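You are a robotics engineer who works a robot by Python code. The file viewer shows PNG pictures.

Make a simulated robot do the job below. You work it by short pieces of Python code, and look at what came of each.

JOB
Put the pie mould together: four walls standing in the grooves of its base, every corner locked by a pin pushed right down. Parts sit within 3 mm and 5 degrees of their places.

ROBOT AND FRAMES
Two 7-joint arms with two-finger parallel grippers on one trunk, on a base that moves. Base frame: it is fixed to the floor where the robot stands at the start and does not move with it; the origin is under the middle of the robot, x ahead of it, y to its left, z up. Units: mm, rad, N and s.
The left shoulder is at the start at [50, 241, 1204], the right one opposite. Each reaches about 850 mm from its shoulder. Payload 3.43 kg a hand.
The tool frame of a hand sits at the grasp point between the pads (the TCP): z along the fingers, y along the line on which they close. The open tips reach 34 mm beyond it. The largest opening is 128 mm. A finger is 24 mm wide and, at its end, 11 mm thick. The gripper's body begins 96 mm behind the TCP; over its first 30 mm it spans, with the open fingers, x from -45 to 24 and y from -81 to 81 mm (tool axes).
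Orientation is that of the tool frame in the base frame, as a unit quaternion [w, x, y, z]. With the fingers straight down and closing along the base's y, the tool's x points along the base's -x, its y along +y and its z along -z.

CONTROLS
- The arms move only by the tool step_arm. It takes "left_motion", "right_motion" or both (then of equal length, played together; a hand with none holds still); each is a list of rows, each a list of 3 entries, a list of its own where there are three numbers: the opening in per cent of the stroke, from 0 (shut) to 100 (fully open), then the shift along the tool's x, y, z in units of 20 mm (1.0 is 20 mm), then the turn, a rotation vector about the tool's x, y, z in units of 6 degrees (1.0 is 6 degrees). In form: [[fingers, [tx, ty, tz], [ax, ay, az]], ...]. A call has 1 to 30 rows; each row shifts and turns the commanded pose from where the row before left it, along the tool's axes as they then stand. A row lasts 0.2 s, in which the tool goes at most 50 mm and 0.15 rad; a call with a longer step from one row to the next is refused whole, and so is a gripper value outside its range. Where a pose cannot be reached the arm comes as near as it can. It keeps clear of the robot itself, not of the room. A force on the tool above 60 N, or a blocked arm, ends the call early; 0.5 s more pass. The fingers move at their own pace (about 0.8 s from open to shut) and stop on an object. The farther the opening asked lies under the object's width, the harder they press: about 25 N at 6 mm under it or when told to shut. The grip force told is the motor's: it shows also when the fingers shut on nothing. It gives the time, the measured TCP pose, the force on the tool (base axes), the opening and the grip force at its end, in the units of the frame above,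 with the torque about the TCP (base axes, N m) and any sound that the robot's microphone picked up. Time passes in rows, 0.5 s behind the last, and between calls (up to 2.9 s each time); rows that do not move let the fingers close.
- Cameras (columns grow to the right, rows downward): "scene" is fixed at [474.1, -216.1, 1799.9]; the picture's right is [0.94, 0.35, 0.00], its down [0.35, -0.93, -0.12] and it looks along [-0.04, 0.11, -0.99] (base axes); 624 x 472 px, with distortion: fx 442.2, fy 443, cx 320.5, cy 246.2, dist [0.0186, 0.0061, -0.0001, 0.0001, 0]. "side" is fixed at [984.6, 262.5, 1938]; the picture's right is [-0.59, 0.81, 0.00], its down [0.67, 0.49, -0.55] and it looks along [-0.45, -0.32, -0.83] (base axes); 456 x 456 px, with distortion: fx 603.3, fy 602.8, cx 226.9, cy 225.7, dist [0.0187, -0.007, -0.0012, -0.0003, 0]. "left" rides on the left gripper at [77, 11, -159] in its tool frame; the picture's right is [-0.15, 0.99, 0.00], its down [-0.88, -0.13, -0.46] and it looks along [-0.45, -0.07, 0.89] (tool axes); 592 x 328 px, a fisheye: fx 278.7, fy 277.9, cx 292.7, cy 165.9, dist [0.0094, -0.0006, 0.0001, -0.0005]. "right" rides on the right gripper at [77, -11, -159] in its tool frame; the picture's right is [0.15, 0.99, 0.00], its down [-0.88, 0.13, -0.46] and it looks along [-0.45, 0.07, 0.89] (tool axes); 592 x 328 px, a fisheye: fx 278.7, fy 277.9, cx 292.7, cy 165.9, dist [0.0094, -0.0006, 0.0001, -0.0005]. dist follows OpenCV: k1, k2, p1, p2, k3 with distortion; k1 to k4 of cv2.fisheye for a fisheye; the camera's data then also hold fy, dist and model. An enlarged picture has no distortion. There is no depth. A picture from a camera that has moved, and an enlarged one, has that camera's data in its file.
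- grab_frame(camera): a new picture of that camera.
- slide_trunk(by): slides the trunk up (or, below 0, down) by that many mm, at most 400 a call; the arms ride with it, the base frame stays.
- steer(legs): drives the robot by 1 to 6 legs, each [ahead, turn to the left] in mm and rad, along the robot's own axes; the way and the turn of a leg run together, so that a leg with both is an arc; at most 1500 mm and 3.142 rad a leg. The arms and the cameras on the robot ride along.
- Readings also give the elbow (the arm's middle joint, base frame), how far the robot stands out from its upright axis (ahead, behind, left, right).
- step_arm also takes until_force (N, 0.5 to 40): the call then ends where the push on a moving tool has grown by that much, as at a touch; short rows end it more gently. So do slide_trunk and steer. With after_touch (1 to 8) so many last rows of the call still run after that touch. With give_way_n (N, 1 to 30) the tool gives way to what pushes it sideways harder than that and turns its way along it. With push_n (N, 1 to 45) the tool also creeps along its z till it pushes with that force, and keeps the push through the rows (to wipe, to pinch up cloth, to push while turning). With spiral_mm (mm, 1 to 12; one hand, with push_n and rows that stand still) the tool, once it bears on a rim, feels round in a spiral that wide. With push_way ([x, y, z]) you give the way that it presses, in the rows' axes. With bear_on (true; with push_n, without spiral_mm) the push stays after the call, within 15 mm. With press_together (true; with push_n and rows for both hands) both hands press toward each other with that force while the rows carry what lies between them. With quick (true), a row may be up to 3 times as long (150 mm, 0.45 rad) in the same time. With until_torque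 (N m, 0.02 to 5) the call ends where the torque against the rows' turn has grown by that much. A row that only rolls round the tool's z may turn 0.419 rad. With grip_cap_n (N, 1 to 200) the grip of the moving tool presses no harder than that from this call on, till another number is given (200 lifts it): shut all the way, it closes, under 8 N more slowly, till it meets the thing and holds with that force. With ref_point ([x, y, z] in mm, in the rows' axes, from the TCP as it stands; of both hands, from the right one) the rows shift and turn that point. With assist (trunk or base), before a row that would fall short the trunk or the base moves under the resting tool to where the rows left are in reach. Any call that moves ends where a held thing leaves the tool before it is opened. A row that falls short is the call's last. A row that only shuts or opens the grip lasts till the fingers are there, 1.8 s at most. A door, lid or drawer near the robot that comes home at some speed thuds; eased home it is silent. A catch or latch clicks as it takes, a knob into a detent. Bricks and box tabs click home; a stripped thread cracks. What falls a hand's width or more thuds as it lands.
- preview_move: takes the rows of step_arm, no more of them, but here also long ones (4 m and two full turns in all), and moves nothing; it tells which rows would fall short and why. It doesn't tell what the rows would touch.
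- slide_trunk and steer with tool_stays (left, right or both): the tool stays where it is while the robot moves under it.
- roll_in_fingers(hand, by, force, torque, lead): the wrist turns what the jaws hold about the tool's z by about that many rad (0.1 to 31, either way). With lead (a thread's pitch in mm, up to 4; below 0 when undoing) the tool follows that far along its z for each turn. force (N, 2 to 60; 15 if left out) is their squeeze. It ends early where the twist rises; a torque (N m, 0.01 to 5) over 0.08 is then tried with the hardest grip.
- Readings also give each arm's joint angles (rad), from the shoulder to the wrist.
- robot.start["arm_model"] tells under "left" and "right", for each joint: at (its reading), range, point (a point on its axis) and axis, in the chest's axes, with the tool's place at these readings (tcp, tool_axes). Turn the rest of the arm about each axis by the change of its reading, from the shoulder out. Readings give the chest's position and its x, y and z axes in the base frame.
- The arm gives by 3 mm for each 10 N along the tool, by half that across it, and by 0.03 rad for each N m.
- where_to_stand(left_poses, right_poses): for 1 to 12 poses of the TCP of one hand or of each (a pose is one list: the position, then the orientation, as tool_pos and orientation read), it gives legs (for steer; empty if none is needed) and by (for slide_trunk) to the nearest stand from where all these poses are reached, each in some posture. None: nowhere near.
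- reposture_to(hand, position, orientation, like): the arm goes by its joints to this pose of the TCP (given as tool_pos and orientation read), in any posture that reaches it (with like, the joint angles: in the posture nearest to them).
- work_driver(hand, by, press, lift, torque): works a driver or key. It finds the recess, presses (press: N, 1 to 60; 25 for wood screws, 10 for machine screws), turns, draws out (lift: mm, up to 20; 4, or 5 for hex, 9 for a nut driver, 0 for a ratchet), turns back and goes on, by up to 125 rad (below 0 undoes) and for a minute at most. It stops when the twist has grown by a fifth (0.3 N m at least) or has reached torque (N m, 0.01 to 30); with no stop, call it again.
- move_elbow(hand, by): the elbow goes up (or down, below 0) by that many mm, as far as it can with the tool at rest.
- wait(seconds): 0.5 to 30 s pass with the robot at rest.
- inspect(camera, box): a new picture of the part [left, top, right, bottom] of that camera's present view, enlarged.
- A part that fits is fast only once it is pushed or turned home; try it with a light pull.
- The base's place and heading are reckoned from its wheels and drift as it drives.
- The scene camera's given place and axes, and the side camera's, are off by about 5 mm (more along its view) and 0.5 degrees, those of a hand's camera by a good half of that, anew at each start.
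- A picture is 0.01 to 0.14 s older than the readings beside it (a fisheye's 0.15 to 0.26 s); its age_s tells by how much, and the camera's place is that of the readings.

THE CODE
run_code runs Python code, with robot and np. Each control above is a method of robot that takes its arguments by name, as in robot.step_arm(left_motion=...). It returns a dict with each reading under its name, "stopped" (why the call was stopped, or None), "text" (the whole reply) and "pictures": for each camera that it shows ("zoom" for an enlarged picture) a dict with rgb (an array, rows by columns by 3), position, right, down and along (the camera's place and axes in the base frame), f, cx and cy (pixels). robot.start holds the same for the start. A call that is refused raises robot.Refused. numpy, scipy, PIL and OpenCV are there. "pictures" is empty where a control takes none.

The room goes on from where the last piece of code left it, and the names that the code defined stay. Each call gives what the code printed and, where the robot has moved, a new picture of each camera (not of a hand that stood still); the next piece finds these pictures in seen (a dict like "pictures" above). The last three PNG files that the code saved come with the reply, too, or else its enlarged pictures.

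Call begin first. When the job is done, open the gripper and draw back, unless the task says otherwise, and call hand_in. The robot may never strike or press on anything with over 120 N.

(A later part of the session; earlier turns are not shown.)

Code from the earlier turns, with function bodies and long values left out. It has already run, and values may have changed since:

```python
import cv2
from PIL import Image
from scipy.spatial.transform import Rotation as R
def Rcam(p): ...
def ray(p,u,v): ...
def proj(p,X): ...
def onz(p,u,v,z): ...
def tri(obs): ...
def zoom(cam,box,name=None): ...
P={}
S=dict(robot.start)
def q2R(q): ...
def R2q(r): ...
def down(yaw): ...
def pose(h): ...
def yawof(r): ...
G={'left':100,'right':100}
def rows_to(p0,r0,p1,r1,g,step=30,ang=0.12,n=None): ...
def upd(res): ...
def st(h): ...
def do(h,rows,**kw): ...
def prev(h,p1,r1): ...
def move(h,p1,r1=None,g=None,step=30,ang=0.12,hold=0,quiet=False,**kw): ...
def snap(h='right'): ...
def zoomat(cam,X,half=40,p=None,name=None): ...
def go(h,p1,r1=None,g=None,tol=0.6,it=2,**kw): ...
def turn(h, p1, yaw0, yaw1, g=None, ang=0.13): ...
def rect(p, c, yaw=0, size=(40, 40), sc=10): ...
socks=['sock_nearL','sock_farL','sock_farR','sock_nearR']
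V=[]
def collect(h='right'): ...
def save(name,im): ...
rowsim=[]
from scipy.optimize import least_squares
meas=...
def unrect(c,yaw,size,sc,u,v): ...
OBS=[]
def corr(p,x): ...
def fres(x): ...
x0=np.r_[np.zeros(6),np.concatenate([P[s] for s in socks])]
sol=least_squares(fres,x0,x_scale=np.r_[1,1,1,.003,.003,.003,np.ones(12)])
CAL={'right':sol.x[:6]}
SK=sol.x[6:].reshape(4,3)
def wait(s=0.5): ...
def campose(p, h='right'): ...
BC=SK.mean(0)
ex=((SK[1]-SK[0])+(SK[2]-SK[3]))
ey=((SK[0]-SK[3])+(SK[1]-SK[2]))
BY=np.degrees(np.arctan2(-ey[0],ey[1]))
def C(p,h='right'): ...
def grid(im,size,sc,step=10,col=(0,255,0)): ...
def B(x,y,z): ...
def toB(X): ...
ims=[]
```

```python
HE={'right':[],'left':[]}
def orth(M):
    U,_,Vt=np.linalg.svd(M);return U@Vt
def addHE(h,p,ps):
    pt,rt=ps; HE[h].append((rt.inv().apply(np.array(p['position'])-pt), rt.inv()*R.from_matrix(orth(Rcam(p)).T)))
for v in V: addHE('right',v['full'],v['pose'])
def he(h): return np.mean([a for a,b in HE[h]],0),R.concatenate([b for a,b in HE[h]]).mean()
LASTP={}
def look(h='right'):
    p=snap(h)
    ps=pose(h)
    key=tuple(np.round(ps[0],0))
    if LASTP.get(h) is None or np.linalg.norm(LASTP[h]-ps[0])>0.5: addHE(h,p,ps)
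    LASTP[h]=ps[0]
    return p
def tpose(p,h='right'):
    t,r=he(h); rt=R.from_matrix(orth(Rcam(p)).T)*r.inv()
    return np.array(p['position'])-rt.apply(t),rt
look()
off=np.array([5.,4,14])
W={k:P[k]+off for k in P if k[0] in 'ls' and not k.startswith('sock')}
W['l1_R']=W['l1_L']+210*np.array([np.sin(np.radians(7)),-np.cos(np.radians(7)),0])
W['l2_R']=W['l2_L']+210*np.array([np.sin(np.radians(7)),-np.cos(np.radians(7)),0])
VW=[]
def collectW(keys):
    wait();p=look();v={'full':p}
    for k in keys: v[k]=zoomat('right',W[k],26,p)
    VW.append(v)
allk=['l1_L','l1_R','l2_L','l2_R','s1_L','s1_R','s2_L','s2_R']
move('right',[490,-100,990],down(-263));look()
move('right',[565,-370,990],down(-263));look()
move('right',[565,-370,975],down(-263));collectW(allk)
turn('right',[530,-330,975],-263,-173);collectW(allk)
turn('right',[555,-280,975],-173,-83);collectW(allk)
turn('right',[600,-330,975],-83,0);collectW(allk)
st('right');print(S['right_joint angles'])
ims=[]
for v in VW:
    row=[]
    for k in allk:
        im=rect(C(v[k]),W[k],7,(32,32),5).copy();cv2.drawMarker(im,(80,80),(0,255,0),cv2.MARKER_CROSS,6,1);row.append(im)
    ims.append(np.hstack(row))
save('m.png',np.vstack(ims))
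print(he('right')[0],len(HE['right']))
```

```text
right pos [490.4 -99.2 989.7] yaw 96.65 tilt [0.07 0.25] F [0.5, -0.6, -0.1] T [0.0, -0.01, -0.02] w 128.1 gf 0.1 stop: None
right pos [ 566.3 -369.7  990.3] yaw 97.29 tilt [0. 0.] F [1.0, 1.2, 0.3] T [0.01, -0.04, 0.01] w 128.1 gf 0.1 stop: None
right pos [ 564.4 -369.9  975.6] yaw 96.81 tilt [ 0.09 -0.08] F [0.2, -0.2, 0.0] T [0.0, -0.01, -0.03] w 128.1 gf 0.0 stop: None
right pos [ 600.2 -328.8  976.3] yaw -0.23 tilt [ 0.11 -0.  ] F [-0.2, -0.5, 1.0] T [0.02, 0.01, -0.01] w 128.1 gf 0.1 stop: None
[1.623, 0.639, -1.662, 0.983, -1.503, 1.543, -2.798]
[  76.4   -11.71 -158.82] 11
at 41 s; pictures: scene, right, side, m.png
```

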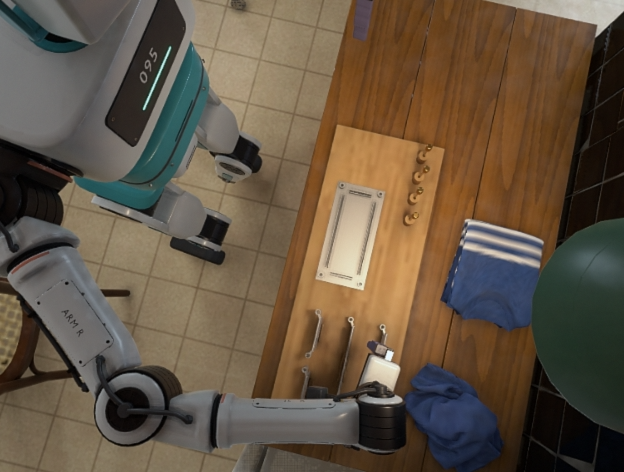

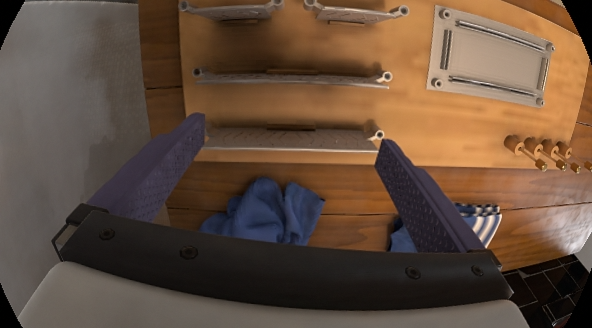

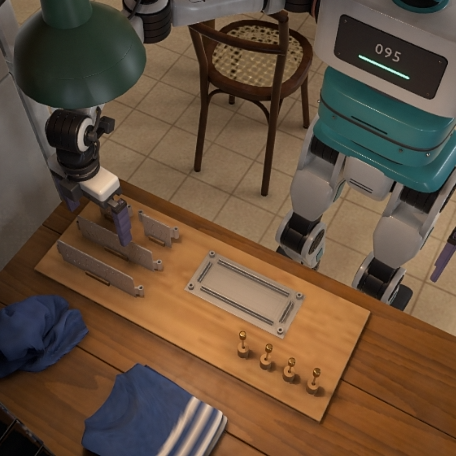

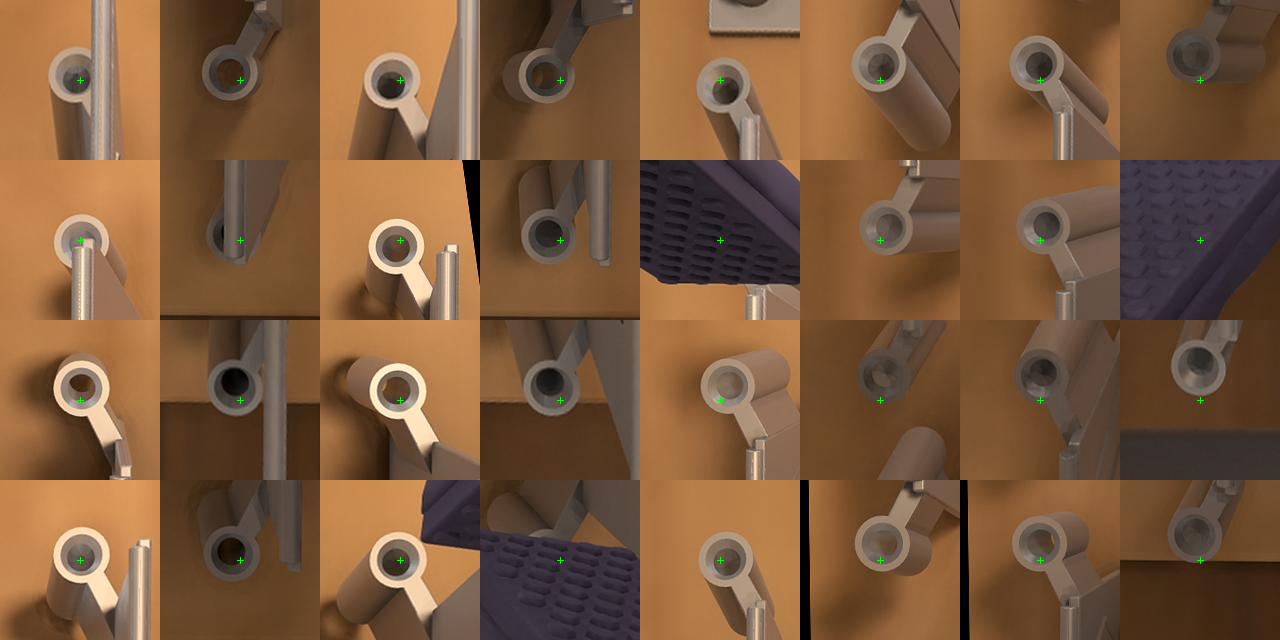

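```python
mw={0:{0:(76,75),1:(229,73),2:(392,80),3:(546,75),4:(723,86),5:(879,63),6:(1037,63),7:(1193,55)},
1:{0:(81,242),2:(396,246),3:(548,237),5:(886,227),6:(1044,226)},
2:{0:(81,388),1:(235,388),2:(397,391),3:(551,387),4:(728,385),5:(884,375),6:(1041,371),7:(1198,366)},
3:{0:(81,554),1:(232,553),2:(397,560),4:(726,559),5:(882,544),6:(1039,542),7:(1195,535)}}
K={}
for j,k in enumerate(allk):
    obs=[]
    for i in mw:
        if j in mw[i]:
            u,v=mw[i][j];X=unrect(W[k],7,(32,32),5,u-160*j,v-160*i);q=C(VW[i][k]);obs.append((q,*proj(q,X)[0]))
    K[k],e=tri(obs);print(k,K[k],e)
for w in ['l1','l2','s1','s2']:
    d=K[w+'_L']-K[w+'_R'];print(w,np.linalg.norm(d),np.degrees(np.arctan2(-d[0],d[1])),(K[w+'_L']+K[w+'_R'])/2)
s0=robot.start['pictures']
print('fridge foot',onz(s0['right'],187,68,0),onz(s0['right'],187,82,0), tri([(s0['right'],70,90),(s0['side'],68,141)]))
print('table corner',onz(s0['scene'],242,439,775), onz(s0['scene'],250,443,0))
def seg(p,name):
    save(name,p['rgb'])
# side view of wall l2: vertical plane rectification
def rectv(p,c,yaw,size,sc):
    # vertical plane through c, running along local y; image right = local +y, up = z
    Wd,H=int(size[0]*sc),int(size[1]*sc)
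    X,Y=np.meshgrid((np.arange(Wd)-Wd/2)/sc,-(np.arange(H)-H/2)/sc);a=np.radians(yaw)
    Pn=np.stack([c[0]-X*np.sin(a),c[1]+X*np.cos(a),c[2]+Y],-1).reshape(-1,3)
    uv=proj(p,Pn).reshape(H,Wd,2).astype(np.float32)
    return cv2.remap(p['rgb'],uv[...,0],uv[...,1],cv2.INTER_CUBIC)
p=look();z=zoomat('right',[640,-260,850],50,p)
z2=zoomat('right',[570,-330,850],100,p)
```

```text
l1_L [ 555.25 -228.78  835.89] [0.92, 1.4, 0.81, 0.51]
l1_R [ 579.37 -437.58  836.47] [0.67, 0.63, 0.28]
l2_L [ 624.84 -220.84  836.37] [0.95, 1.34, 0.96, 0.54]
l2_R [ 648.86 -429.44  836.82] [0.5, 0.79, 0.85]
s1_L [ 482.81 -236.62  867.66] [0.88, 0.45, 0.54]
s1_R [ 493.39 -326.72  867.87] [0.97, 0.98, 0.69, 0.22]
s2_L [ 496.64 -356.42  866.92] [0.94, 1.15, 0.74, 0.15]
s2_R [ 507.12 -445.91  868.11] [0.6, 0.59, 0.45]
l1 210.18705721351748 6.590101438695446 [ 567.31 -333.18  836.18]
l2 209.9717723157362 6.5678663014716205 [ 636.85 -325.14  836.59]
s1 90.71873337541676 6.694574554115269 [ 488.1  -281.67  867.76]
s2 90.11251299095518 6.675392242437382 [ 501.88 -401.17  867.51]
fridge foot [ 433.14 -668.56    0.  ] [ 498.84 -665.42    0.  ] (array([ 371.01, -700.32,  728.98]), [3.38, 3.38])
table corner [ 418.66 -565.43  775.  ] [ 411.29 -832.55    0.  ]
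at 41 s; pictures: 127_zoom.png, 128_zoom.png
```

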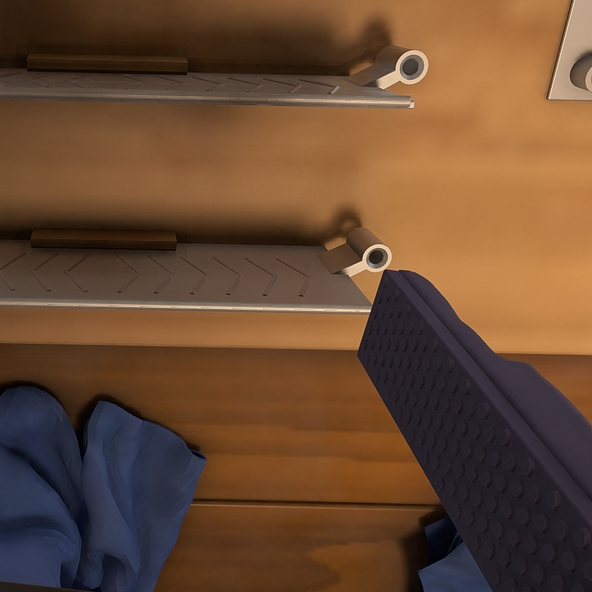

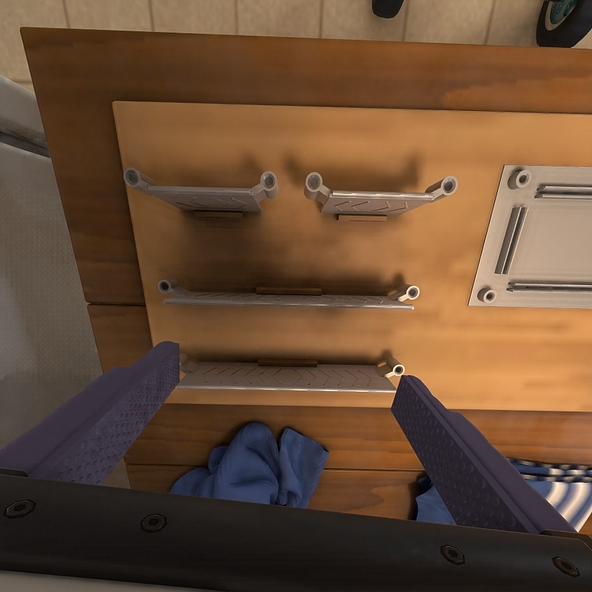

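```python
OBS2=list(OBS)
for i in mw:
    for j,(u,v) in mw[i].items():
        k=allk[j];X=unrect(W[k],7,(32,32),5,u-160*j,v-160*i);OBS2.append((VW[i][k],4+j,proj(C(VW[i][k]),X)[0]))
tops={12:[(1,0,88,243),(2,0,126,471),(3,0,143,544)],13:[(1,2,451,248)],14:[(0,4,753,117),(2,4,759,446),(3,4,760,604)]}
del tops[13];tops[13]=tops.pop(14)
for n,l in tops.items():
    for i,j,u,v in l:
        k=allk[j];X=unrect(W[k],7,(32,32),5,u-160*j,v-160*i);OBS2.append((VW[i][k],n,proj(C(VW[i][k]),X)[0]))
def fres2(x):
    out=[]
    for p,j,uv in OBS2:
        q=corr(p,x);o,d=ray(q,*uv);X=x[6+3*j:9+3*j];e=(X-o)-d*((X-o)@d);out+=list(e/0.3)
    out+=list(x[:3]/3)+list(x[3:6]/0.005)
    return np.array(out)
x0=np.r_[CAL['right'],SK.ravel(),np.concatenate([K[k] for k in allk]),K['l1_L']+[8,-10,40],K['s1_L']+[8,-10,10]]
sol2=least_squares(fres2,x0,x_scale=np.r_[1,1,1,.003,.003,.003,np.ones(len(x0)-6)])
print(sol2.x[:3],np.degrees(sol2.x[3:6]));print(sol2.x[6:].reshape(-1,3))
print((sol2.fun[:-6]*0.3).reshape(-1,3)[14:])
```

```text
[1.06 0.63 4.64] [-0.09 -0.39  0.29]
[[ 434.8    49.18  807.82]
 [ 524.86   59.42  808.04]
 [ 548.59 -149.63  808.44]
 [ 459.02 -160.24  808.5 ]
 [ 555.29 -228.34  830.49]
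 [ 579.28 -438.2   831.23]
 [ 625.22 -220.42  831.02]
 [ 649.21 -429.83  831.23]
 [ 482.57 -236.37  862.56]
 [ 493.14 -326.69  862.96]
 [ 496.38 -356.49  862.01]
 [ 506.75 -446.38  863.39]
 [ 562.66 -238.75  866.64]
 [ 491.58 -246.9   869.25]]
[[ 0.37 -0.4  -0.32]
 [ 0.22 -0.29 -0.01]
 [ 0.41 -0.58 -0.37]
 [-0.03 -0.24 -0.02]
 [ 0.4   0.   -0.15]
 [ 0.37 -0.53 -0.35]
 [ 0.33 -0.61 -0.3 ]
 [ 0.2  -0.34 -0.05]
 [-0.23  0.83  0.27]
 [-0.23  0.77  0.22]
 [ 0.11  0.58 -0.21]
 [-0.52  0.62  0.18]
 [-0.61  0.79  0.11]
 [ 0.11 -0.51  0.05]
 [-0.2  -0.3   0.21]
 [ 0.1  -0.65  0.06]
 [-0.07 -0.34  0.23]
 [-0.03 -0.17  0.03]
 [ 0.09 -0.39  0.17]
 [ 0.19 -0.44  0.22]
 [-0.21 -0.33  0.32]
 [-0.24  0.08  0.01]
 [-0.02  0.59 -0.2 ]
 [-0.27  0.46  0.09]
 [-0.37  0.16  0.12]
 [ 0.06  0.3   0.  ]
 [ 0.09  0.27 -0.03]
 [ 0.01  0.67 -0.27]
 [ 0.15  0.41  0.09]
 [-0.08 -0.16  0.01]
 [-0.07 -0.25 -0.1 ]
 [ 0.27 -0.07 -0.15]
 [-0.03 -0.17  0.03]
 [-0.25  0.24  0.11]]
at 41 s; pictures: none, as the robot has not moved
```

```python
# keep the vertical gauge between both fits
xx=sol2.x.copy();CAL['right']=xx[:6];PT=xx[6:].reshape(-1,3)
SK=PT[:4];BC=SK.mean(0);BY=6.6
for j,k in enumerate(allk):K[k]=PT[4+j]
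ex=np.array([np.cos(np.radians(BY)),np.sin(np.radians(BY)),0]);ey=np.array([-ex[1],ex[0],0]);ez=np.array([0,0,1.])
def tp(h='right'):
    p=look(h);return tpose(p,h)
def show(h='right'):
    p,r=tp(h);t=r.apply([0,0,1]);print('  cam-derived',p,'B',toB(p),'yaw %.2f'%yawof(r),'tilt',np.degrees(t[:2]));return p,r
def rel(h,d,dr=None,g=None,step=30,hold=1,n=None,quiet=True,r0=None,**kw):
    # relative move in base axes
    if r0 is None: r0=pose(h)[1]
    r1=r0 if dr is None else dr*r0
    if g is not None:G[h]=g
    rows=rows_to(np.zeros(3),r0,np.array(d,float),r1,G[h],step,0.12,n)+[[float(G[h]),[0,0,0],[0,0,0]]]*hold
    res=do(h,rows,**kw)
    if not quiet or res['stopped']: st(h)
    return res
def fine(h,p1,r1,tol=0.3,it=3,step=30,**kw):
    for i in range(it):
        p,r=tp(h)
        if np.linalg.norm(p-p1)<tol and (r.inv()*r1).magnitude()<0.0025: break
        res=rel(h,p1-p,r1*r.inv(),r0=r,step=step,**kw)
        if res['stopped']: break
    return show(h)
def wallmid(w): return (K[w+'_L']+K[w+'_R'])/2+8*ex
g1=wallmid('l1')+20*ey; g1[2]=925
move('right',[g1[0],g1[1],960],down(BY-90),g=25)
fine('right',g1,down(BY-90));st('right')
p=look();z=zoomat('right',[g1[0],g1[1],885],60,p)
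print(he('right')[0])
```

```text
right pos [ 573.  -314.3  960.2] yaw -83.51 tilt [-0.07 -0.25] F [0.2, 0.0, -0.3] T [0.03, -0.01, -0.02] w 31.7 gf 0.1 stop: None
  cam-derived [ 574.8  -313.75  925.34] B [  52.15 -271.22  925.34] yaw -83.41 tilt [-0.16  0.24]
right pos [ 574.4 -315.1  926.2] yaw -83.51 tilt [-0.09  0.24] F [0.0, 1.0, 0.1] T [-0.01, 0.0, 0.0] w 31.7 gf 0.1 stop: None
[  76.99  -11.8  -158.78]
at 46 s; pictures: scene, right, side, 138_zoom.png
```

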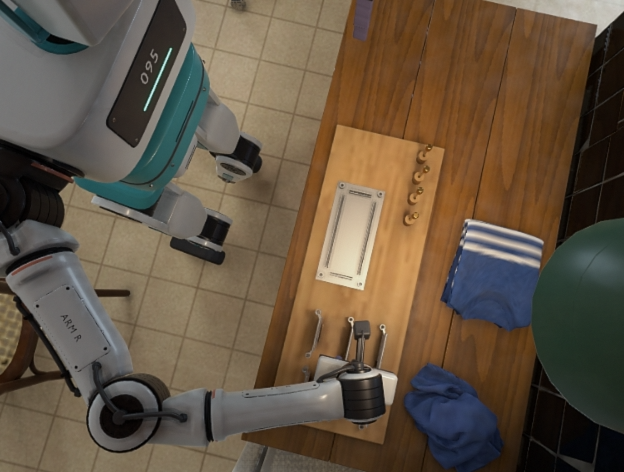

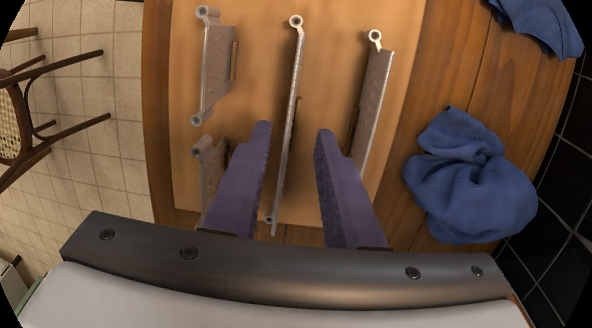

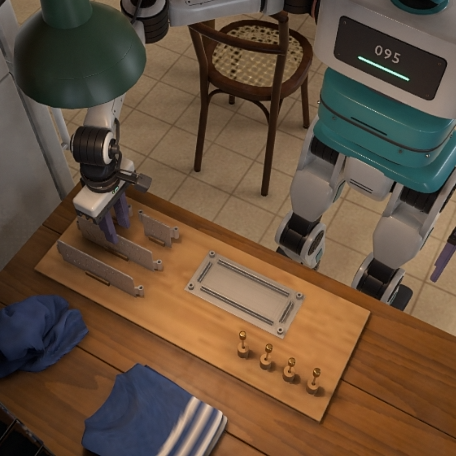

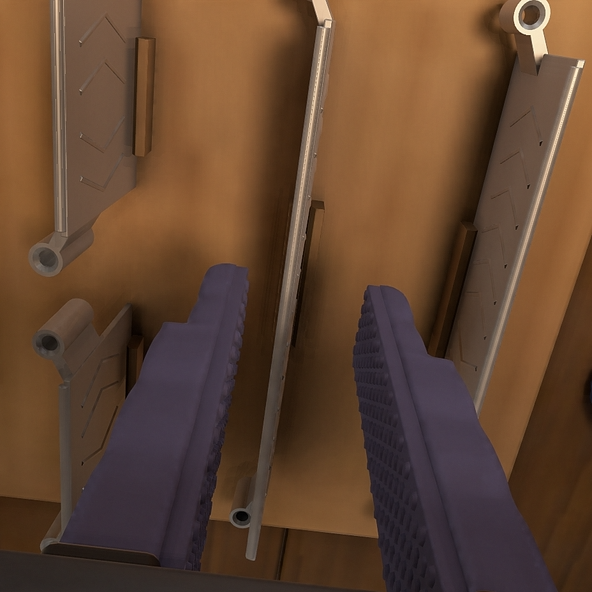

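```python
p=look();q=C(p);print(toB(q['position']))
za=zoomat('right',K['l1_L']+[8,-20,10],26,p);zb=zoomat('right',K['l1_R']+[8,10,10],26,p);zc=zoomat('right',wallmid('l1')+[0,20,0],26,p)
ims=[]
for zz,c,zt in [(za,K['l1_L'],831),(za,K['l1_L'],869),(zb,K['l1_R'],831),(zb,K['l1_R'],869),(zc,wallmid('l1')-8*ex+20*ey,869),(zc,wallmid('l1')-8*ex+20*ey,805)]:
    ims.append(grid(rect(C(zz),[c[0],c[1],zt],BY,(50,50),8),(50,50),8,5))
save('m.png',np.vstack([np.hstack(ims[:3]),np.hstack(ims[3:])]))
print(np.array([a for a,b in HE['right']]))
```

```text
[  42.18 -197.42 1080.64]
[[  76.02  -12.25 -158.91]
 [  77.11  -11.46 -158.75]
 [  76.71  -13.46 -158.3 ]
 [  76.74  -11.54 -157.19]
 [  75.79  -12.38 -159.93]
 [  74.94  -11.39 -158.49]
 [  75.41  -11.02 -159.  ]
 [  74.86  -11.14 -159.87]
 [  77.84  -13.15 -157.13]
 [  78.92  -10.24 -159.65]
 [  76.04  -10.8  -159.75]
 [  79.48  -11.99 -158.91]
 [  77.67  -12.42 -158.55]
 [  79.14  -12.6  -159.32]
 [  78.22  -11.2  -157.95]]
at 46 s; pictures: m.png
```

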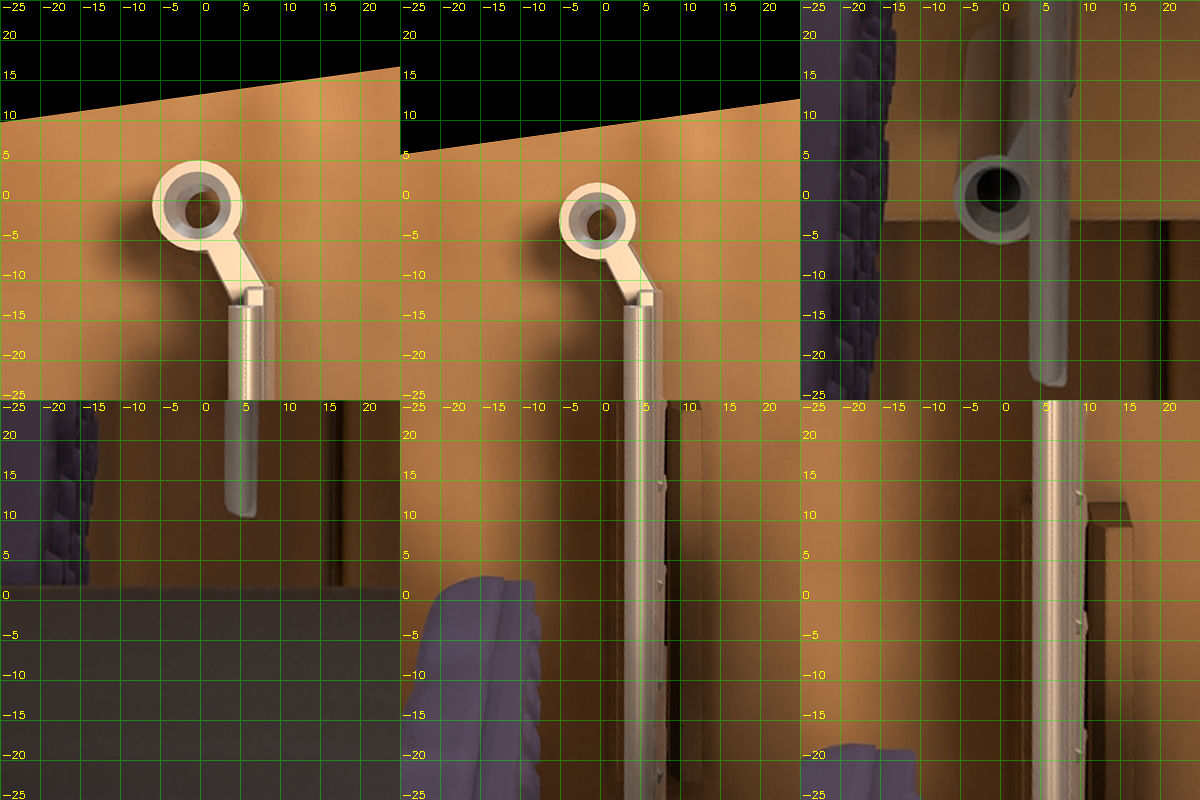

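```python
from scipy import ndimage as ndi
from scipy.optimize import minimize
def ringfit(q,c,radii=(5.55,4.0),search=4,sc=8,ret=False):
    size=(2*(search+8),)*2
    im=rect(q,c,BY,size,sc);g=im.astype(np.float32)
    gx=ndi.gaussian_filter(g,(1.2,1.2,0),order=(0,1,0));gy=ndi.gaussian_filter(g,(1.2,1.2,0),order=(1,0,0))
    th=np.linspace(0,2*np.pi,72,endpoint=False);cs,sn=np.cos(th),np.sin(th)
    H=im.shape[0]
    def score(u,v,s=1.):
        t=0
        for r in radii:
            xx=u+r*s*sc*cs;yy=v+r*s*sc*sn
            a=np.stack([ndi.map_coordinates(gx[...,k],[yy,xx],order=1)*cs+ndi.map_coordinates(gy[...,k],[yy,xx],order=1)*sn for k in range(3)])
            t+=np.sqrt(np.linalg.norm(a,axis=0)+1e-6).mean()
        return t
    best=max(((score(H/2+du,H/2+dv),du,dv) for du in np.arange(-search*sc,search*sc+1,3) for dv in np.arange(-search*sc,search*sc+1,3)))
    o=minimize(lambda x:-score(x[0],x[1],x[2]/40),[H/2+best[1],H/2+best[2],40],method='Nelder-Mead',options={'initial_simplex':np.array([H/2+best[1],H/2+best[2],40])+np.vstack([np.zeros(3),np.eye(3)*1.5]),'xatol':0.05,'fatol':1e-4})
    u,v,s=o.x;s/=40
    X=unrect(c,BY,size,sc,u,v)
    if ret:
        im=im.copy()
        for r in radii: cv2.circle(im,(int(u*16),int(v*16)),int(r*s*sc*16),(0,255,0),1,cv2.LINE_AA,4)
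        return X,s,im
    return X,s
def meas_ring(c,h='right',p=None,**kw):
    z=zoomat(h,c,26,p);return ringfit(C(z,h),c,**kw)
ims=[]
for d in [(0,0,0),(0,5,0),(1,0,0),(1,0,0),(-1,0,0),(-1,0,0),(0,-1,0),(0,-1,0),(0,0,-5)]:
    if any(d): rel('right',d)
    pt,rt=tp();X,s,im=meas_ring(K['l1_L'],ret=True);ims.append(im)
    print(d,'read',pose('right')[0],'cam',pt,np.degrees(rt.apply([0,0,1])[:2]),'%.2f'%yawof(rt),'ring',X-K['l1_L'],'%.3f'%s)
save('m.png',np.hstack(ims[:5]))
```

```text
(0, 0, 0) read [ 574.4 -315.1  926.2] cam [ 574.8  -313.75  925.34] [-0.16  0.24] -83.41 ring [-0.3  -0.66  0.  ] 1.031
(0, 5, 0) read [ 573.3 -309.1  925.4] cam [ 573.95 -308.64  925.69] [-0.17  0.27] -83.49 ring [-1.35  0.23  0.  ] 1.027
(1, 0, 0) read [ 575.3 -310.5  925.5] cam [ 575.28 -308.06  926.23] [-0.2   0.26] -83.39 ring [-0.95  0.9   0.  ] 1.026
(1, 0, 0) read [ 576.5 -309.2  926.6] cam [ 576.37 -308.38  925.51] [-0.16  0.26] -83.34 ring [-0.47  0.55  0.  ] 1.025
(-1, 0, 0) read [ 575.5 -309.6  927. ] cam [ 575.31 -309.63  927.17] [-0.12  0.29] -83.47 ring [-2.2 -0.9  0. ] 1.033
(-1, 0, 0) read [ 574.2 -311.2  927.2] cam [ 573.18 -310.04  925.8 ] [-0.1   0.11] -83.51 ring [-3.28 -1.3   0.  ] 1.023
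(0, -1, 0) read [ 574.5 -311.4  926.2] cam [ 574.19 -309.92  926.72] [-0.05  0.31] -83.46 ring [-1.34 -0.42  0.  ] 1.028
(0, -1, 0) read [ 574.4 -311.4  926. ] cam [ 574.12 -309.83  926.61] [-0.07  0.31] -83.47 ring [-1.76  0.64  0.  ] 1.026
(0, 0, -5) read [ 574.7 -311.6  922.1] cam [ 576.11 -311.54  921.23] [-0.21  0.29] -83.37 ring [-0.37 -0.87  0.  ] 1.009
at 51 s; pictures: scene, right, side, m.png
```

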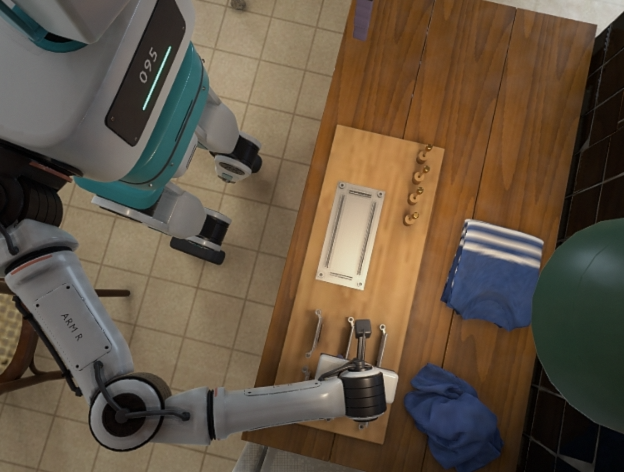

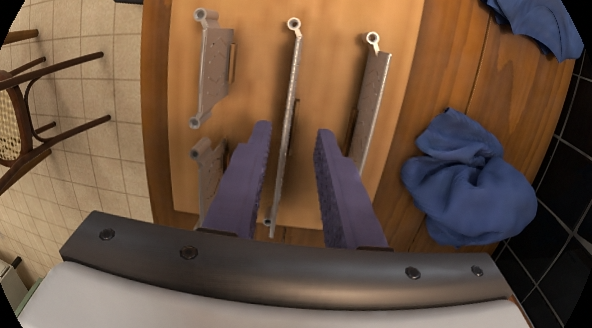

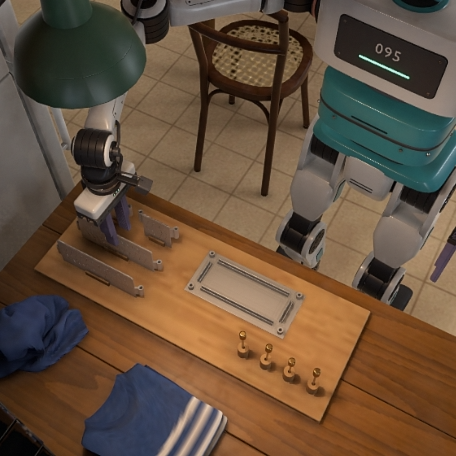

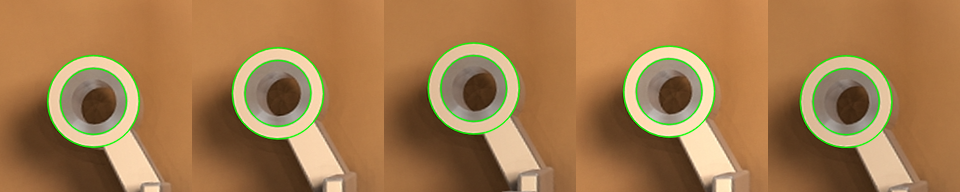

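```python
def toolcam(p,h='right'):
    # the camera's data expressed in the tool frame (free of reading noise)
    t,r=he(h);q=dict(p);M=r.as_matrix().T
    q['position']=t;q['right'],q['down'],q['along']=M
    return corr(q,CAL[h])
zf=zoom('right',[245,100,345,200])
q=toolcam(zf);print(q['position'],Rcam(q))
im=zf['rgb'].copy()
w=S['right_grip_width']
for X in [(12,-w/2,34),(12,w/2,34),(-12,w/2,34),(-12,-w/2,34),(12,-w/2,0),(12,w/2,0),(0,0,0),(12,0,34)]:
    u,v=proj(q,X)[0];cv2.drawMarker(im,(int(u),int(v)),(0,255,0),cv2.MARKER_CROSS,8,1);print(X,u,v)
save('m.png',cv2.resize(im,None,fx=2,fy=2,interpolation=cv2.INTER_CUBIC))
```

```text
[  74.84  -10.28 -154.87] [[ 0.14  0.99  0.  ]
 [-0.88  0.13 -0.46]
 [-0.45  0.06  0.89]]
(12, -15.85, 34) 170.1956923646863 133.62638069544215
(12, 15.85, 34) 425.02660107567806 168.36593796530516
(-12, 15.85, 34) 391.88872817881077 341.9594364991705
(-12, -15.85, 34) 150.1201758510458 310.661906834873
(12, -15.85, 0) 148.77251312070612 236.4341257898871
(12, 15.85, 0) 449.7827424174339 276.25262225603177
(0, 0, 0) 283.9916869792076 358.9402928522093
(12, 0, 34) 298.2352106240232 151.08123418976652
at 51 s; pictures: m.png
```

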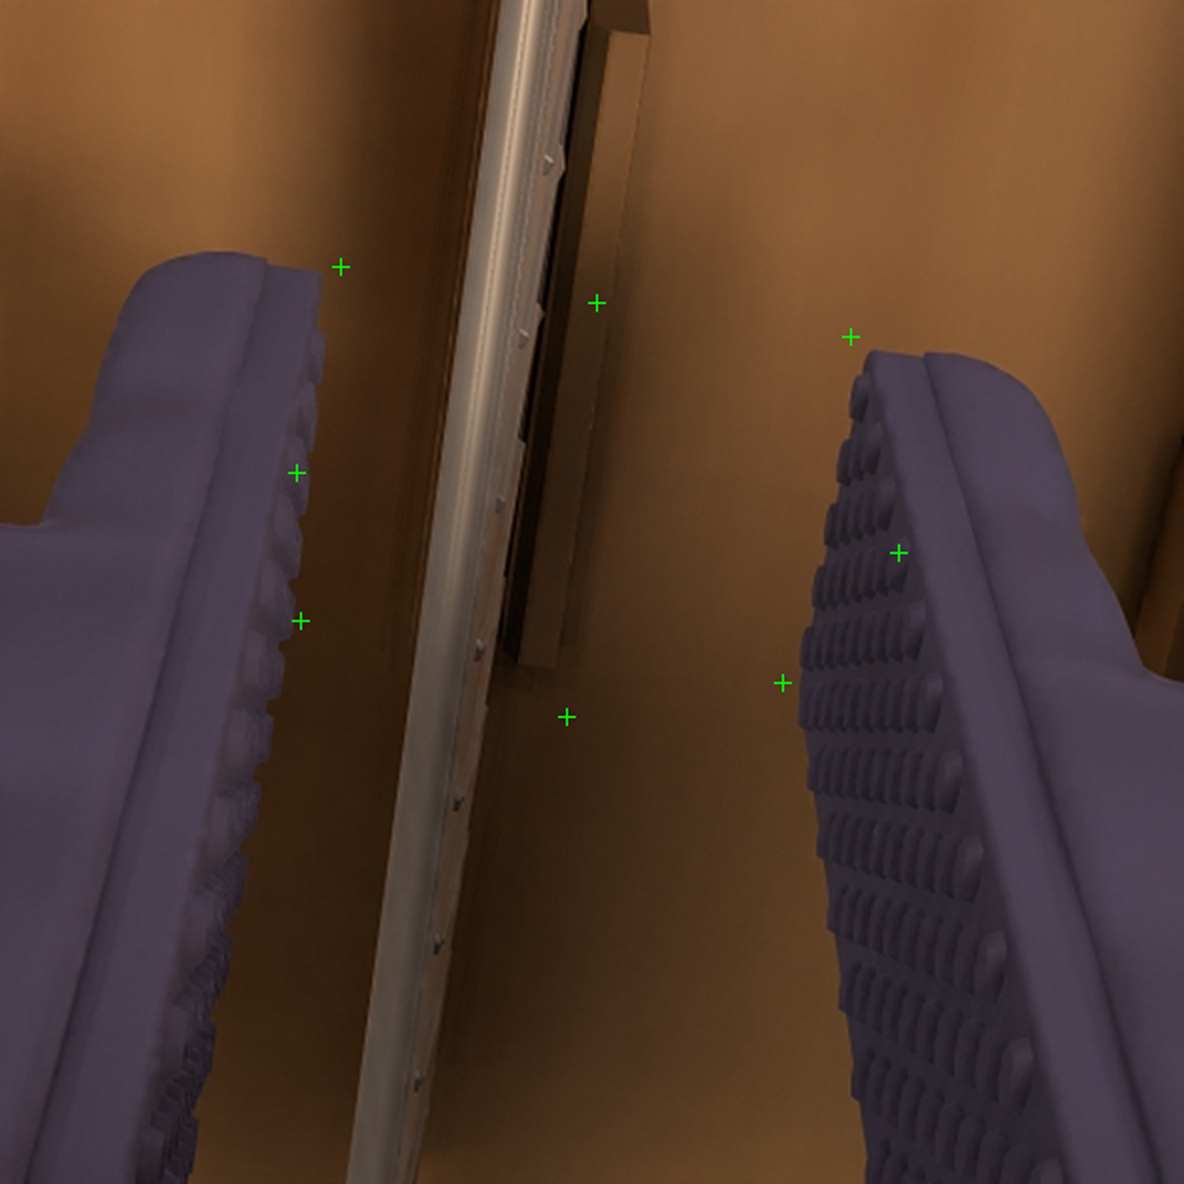

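```python
def ncam(p,pt,rt,h='right'):
    q=toolcam(p,h);q['position']=np.array(pt)+rt.apply(q['position'])
    for k in('right','down','along'):q[k]=rt.apply(q[k])
    return q
def avgpose(h='right'):
    pc,rc=tp(h);pr,rr=pose(h);return (pc+pr)/2,rc
def locate(marks,h='right',rt=None,radii=(5.55,4.0),search=3.5,sv=True):
    # tool position from rings at known places, all in pictures taken at rest
    pt,rc=avgpose(h); rt=rc if rt is None else rt
    p=snap(h);errs=[];ims=[]
    for c in marks:
        z=zoomat(h,c,26,p);X,s,im=ringfit(ncam(z,pt,rt,h),c,radii,search,ret=True);errs.append(X-c);ims.append(im)
        print('  ring err B',np.array([(X-c)@ex,(X-c)@ey]),'s %.3f'%s)
    if sv: save('rings.png',np.hstack(ims))
    return pt-np.mean(errs,0),rt
Y0=down(BY-90)
pt,rt=locate([K['l1_L'],K['l1_R']]);print(toB(pt),yawof(rt))
tgt=(K['l1_L']+K['l1_R'])/2+9*ex+20*ey;tgt[2]=866
rel('right',[*(tgt-pt)[:2],0],Y0*rt.inv(),r0=rt)
rel('right',[0,0,tgt[2]-pt[2]],r0=Y0,step=10,until_force=8,quiet=False)
show()
z=zoom('right',[215,0,375,160])
```

```text
ring err B [-1.17 -0.75] s 1.011
  ring err B [-0.63  2.64] s 1.000
[  53.9  -270.07  921.66] -83.37406437699987
right pos [ 571.5 -311.8  866.1] yaw -83.35 tilt [ 0.01 -0.16] F [0.7, -0.8, 0.9] T [0.04, 0.02, -0.04] w 31.7 gf 0.0 stop: None
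  cam-derived [ 572.19 -312.56  866.4 ] B [  49.7  -269.74  866.4 ] yaw -83.36 tilt [-0.06 -0.34]
at 54 s; pictures: scene, right, side, rings.png
```

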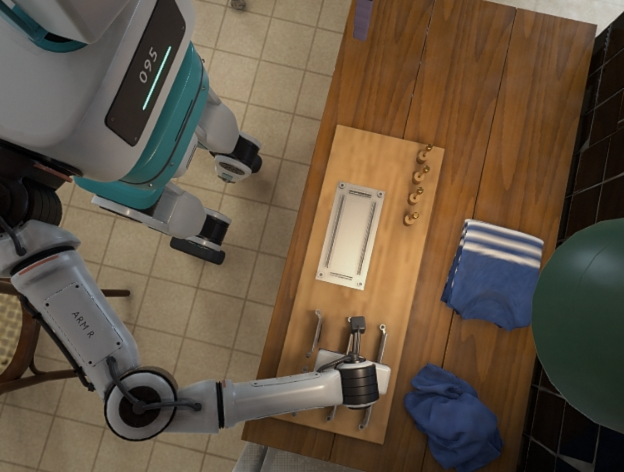

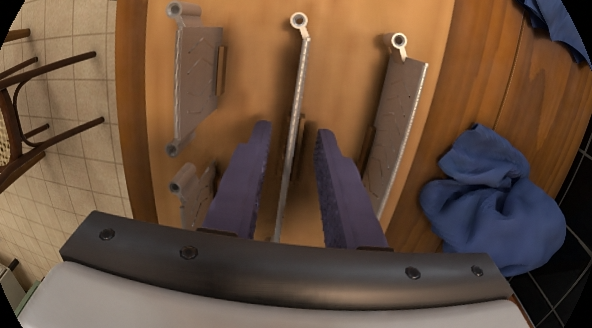

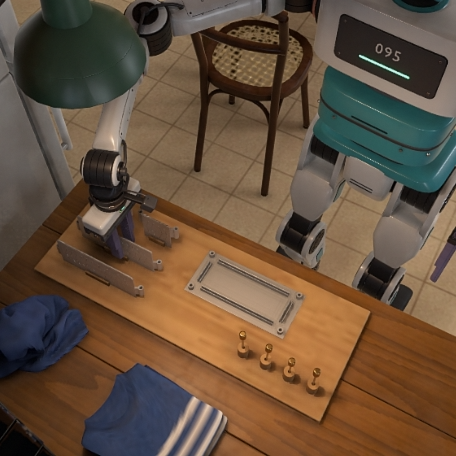

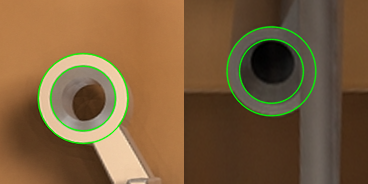

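```python
def grip(h,g,n=1,**kw):
    G[h]=g;res=do(h,[[float(g),[0,0,0],[0,0,0]]]*n,**kw);st(h);return res
grip('right',8);grip('right',0,3)
rel('right',[0,0,15],r0=Y0,step=4,hold=3,quiet=False)
rel('right',[0,0,80],r0=Y0,step=15,hold=3,quiet=False)
z=zoom('right',[215,0,375,160])
z=zoom('side',[60,150,200,290])
```

```text
right pos [ 571.5 -311.8  866.1] yaw -83.35 tilt [ 0.01 -0.16] F [0.4, -0.1, -0.7] T [0.0, 0.04, -0.01] w 9.6 gf 0.0 stop: None
right pos [ 572.3 -312.3  865.6] yaw -83.19 tilt [ 0.33 -0.14] F [2.9, 1.0, -0.5] T [0.02, -0.16, 0.06] w 1.8 gf 25.3 stop: None
right pos [ 571.7 -312.2  880.3] yaw -83.35 tilt [-0.23 -0.26] F [0.7, 0.5, -0.2] T [0.03, 0.01, 0.02] w 1.5 gf 24.9 stop: None
right pos [ 571.7 -312.8  961.1] yaw -83.35 tilt [-0.07 -0.25] F [-0.3, -0.2, -1.2] T [0.0, 0.05, 0.03] w 1.5 gf 25.0 stop: None
at 59 s; pictures: scene, right, side, 194_zoom.png, 195_zoom.png
```

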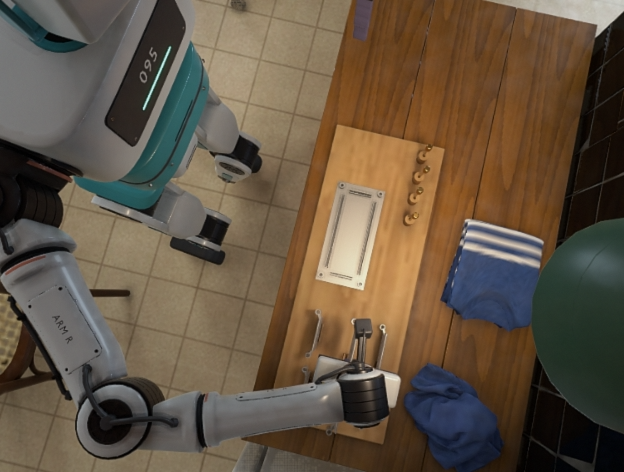

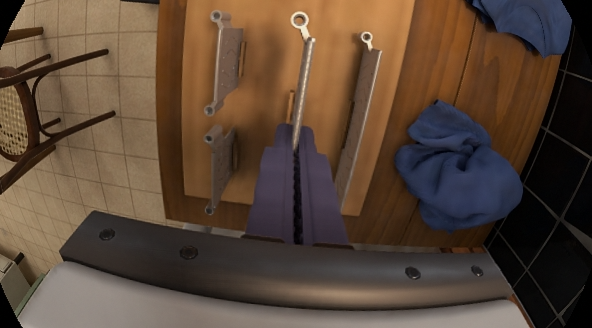

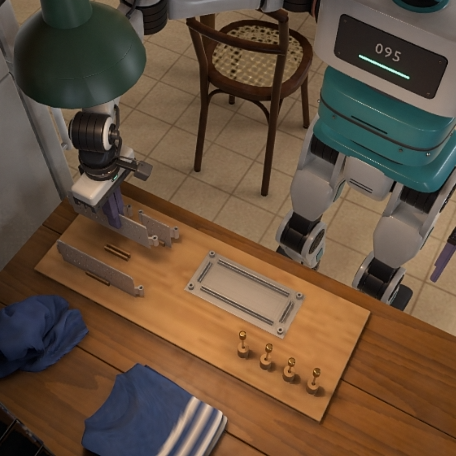

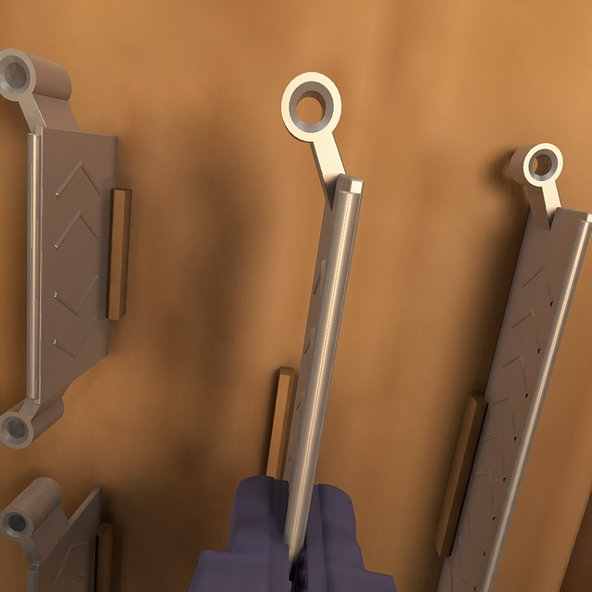

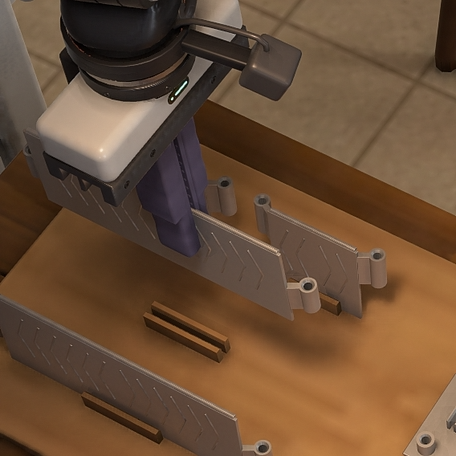

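```python
def inhand(Xt,h='right',rt=None,**kw):
    # ring of a held part, in the tool frame
    rt=down(BY-90);p=snap(h);q=ncam(p,np.zeros(3),rt,h);c=rt.apply(Xt);u,v=proj(q,c)[0]
    z=zoom(h,[int(u-26),int(max(v-26,0)),int(u+26),int(max(v-26,0))+52])
    X,s,im=ringfit(ncam(z,np.zeros(3),rt,h),c,ret=True,**kw);save('inhand.png',im)
    return rt.inv().apply(X),s
kt,s=inhand([85,-8,35]);print(kt,s)
rel('right',[0,0,40],r0=Y0)
Y180=down(BY-270)
tg=B(37,-20,1000)
turn('right',[540,-150,1000],BY-90,BY-180,ang=0.1);turn('right',tg,BY-180,BY-270,ang=0.1)
pt,rt=avgpose();rel('right',B(37,-20,900)-pt,Y180*rt.inv(),r0=rt,step=15,hold=3,quiet=False)
print(S['right_joint angles']);show()
print(inhand([85,-8,35]))
z=zoom('right',[255,0,355,100])
```

```text
[84.69 -7.64 35.  ] 1.0334850492501109
right pos [529.7 -67.1 898.6] yaw 96.81 tilt [-0.09  0.08] F [0.6, 0.7, -0.9] T [-0.06, 0.02, -0.04] w 1.5 gf 25.3 stop: None
[1.649, 0.243, -1.922, 1.271, -1.393, 1.278, 2.442]
  cam-derived [529.44 -64.76 899.82] B [ 35.71 -18.67 899.82] yaw 96.82 tilt [-0.03  0.13]
(array([84.61, -7.64, 35.  ]), np.float64(1.0388870837232242))
at 69 s; pictures: scene, right, side, inhand.png
```

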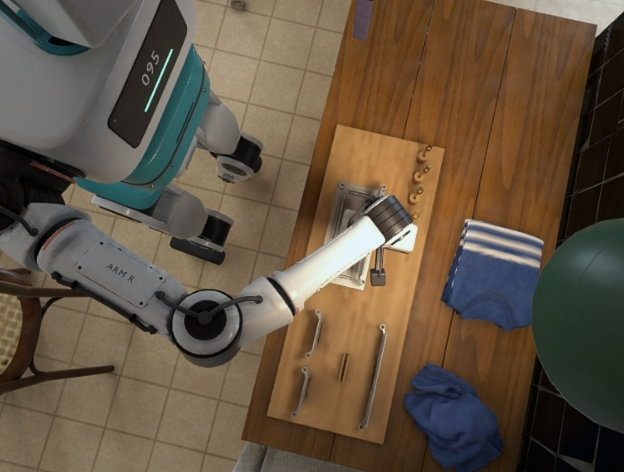

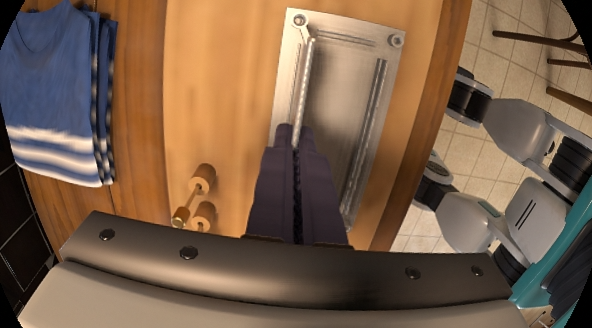

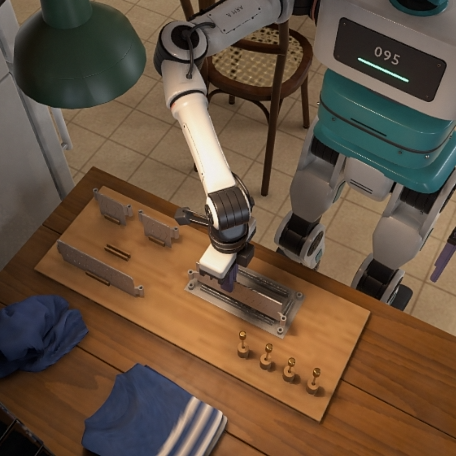

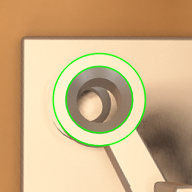

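```python
SR=(6.0,4.0)
pt,rt=locate([SK[3]],radii=SR);print(toB(pt),yawof(rt))
za=zoom('right',[270,0,420,150]);zb=zoom('right',[260,110,400,250])
q=ncam(za,pt,rt);q2=ncam(zb,pt,rt)
a=grid(rect(q,B(0,-70,802),BY,(110,100),7),(110,100),7,5)
b=grid(rect(q2,B(0,40,802),BY,(110,120),7),(110,120),7,5)
save('m.png',np.vstack([b,a]))
# wall top in the tool frame
q=ncam(za,np.zeros(3),Y180)
save('m2.png',grid(rect(q,Y180.apply([50,0,-3]),BY,(40,100),10),(40,100),10,5))
```

```text
ring err B [-0.06 -0.98] s 0.998
[ 35.77 -18.87 899.21] 96.8198513193417
at 69 s; pictures: rings.png, m.png, m2.png
```

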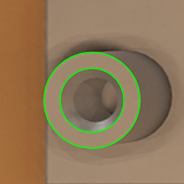

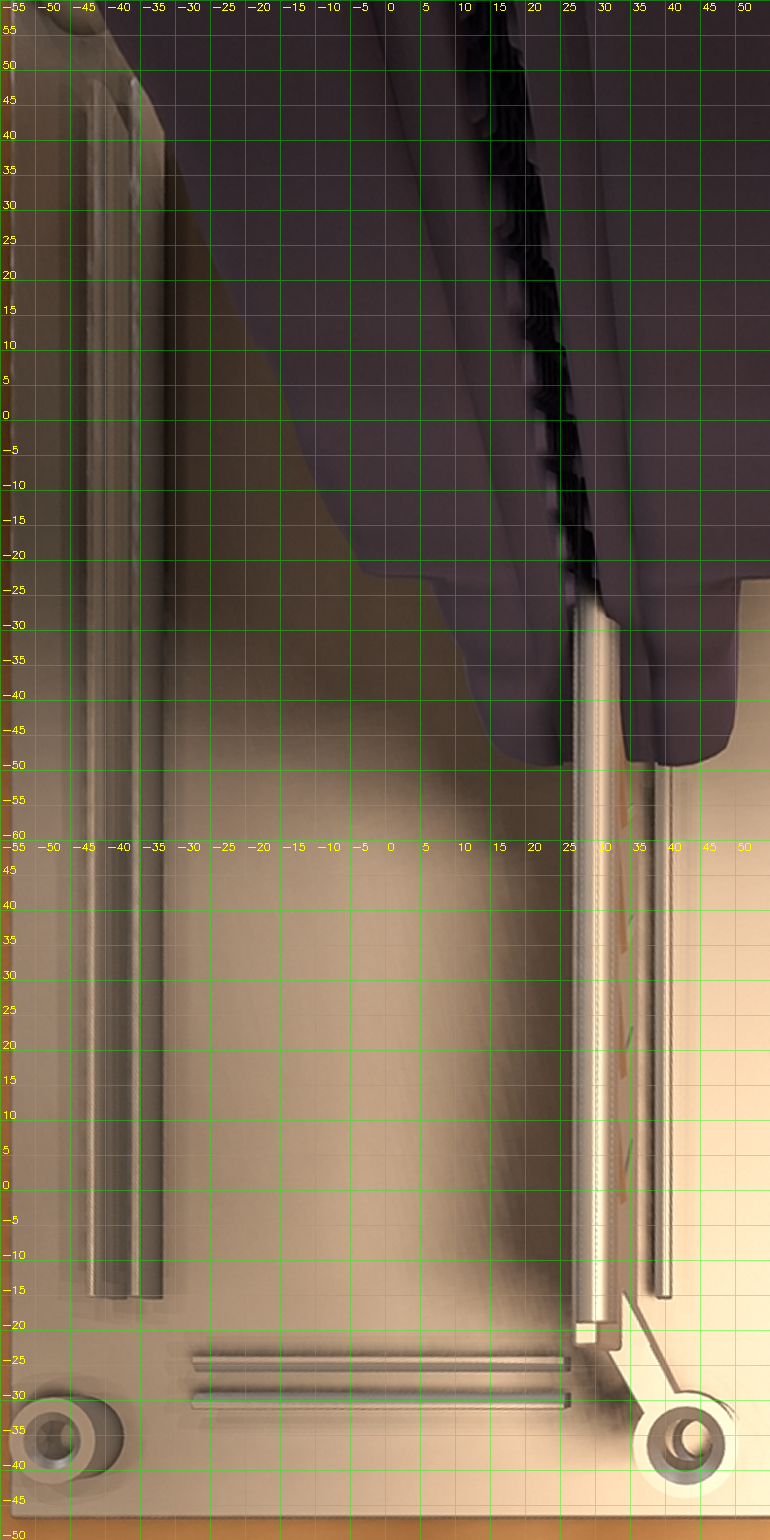

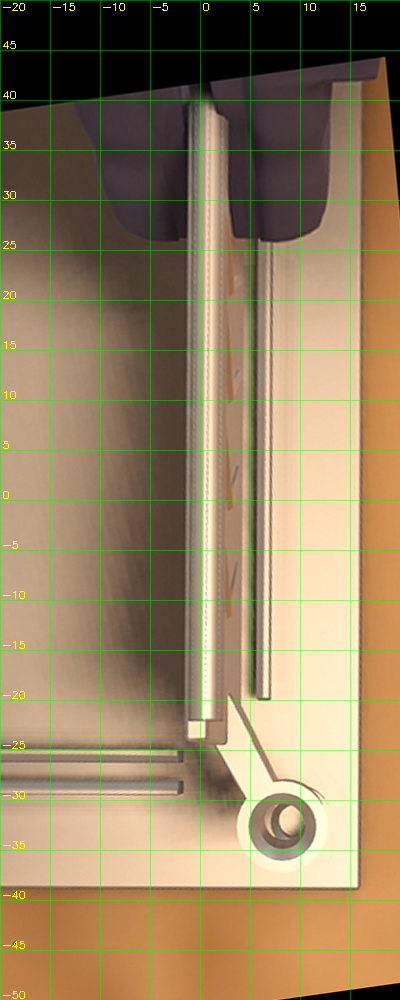

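```python
tgt=B(37.3,-20.35,884)
rel('right',tgt-pt,Y180*rt.inv(),r0=rt,step=4,hold=3,until_force=4,quiet=False)
pt,rt=locate([SK[3]],radii=SR);print(toB(pt),yawof(rt))
za=zoom('right',[270,0,420,150]);zb=zoom('right',[260,110,400,250])
q=ncam(za,pt,rt);q2=ncam(zb,pt,rt)
a=grid(rect(q,B(0,-70,806),BY,(110,100),7),(110,100),7,5)
b=grid(rect(q2,B(0,40,806),BY,(110,120),7),(110,120),7,5)
save('m.png',np.vstack([b,a]))
z=zoom('side',[230,260,320,350]);save('s.png',z['rgb'])
```

```text
right pos [530.8 -68.6 883.3] yaw 96.32 tilt [0.08 0.09] F [-0.1, 0.4, -1.4] T [-0.02, -0.02, 0.02] w 1.5 gf 24.7 stop: None
  ring err B [-0.43  0.08] s 0.996
[ 36.77 -21.98 883.64] 96.21710693652818
at 71 s; pictures: scene, right, side, rings.png, m.png, s.png
```

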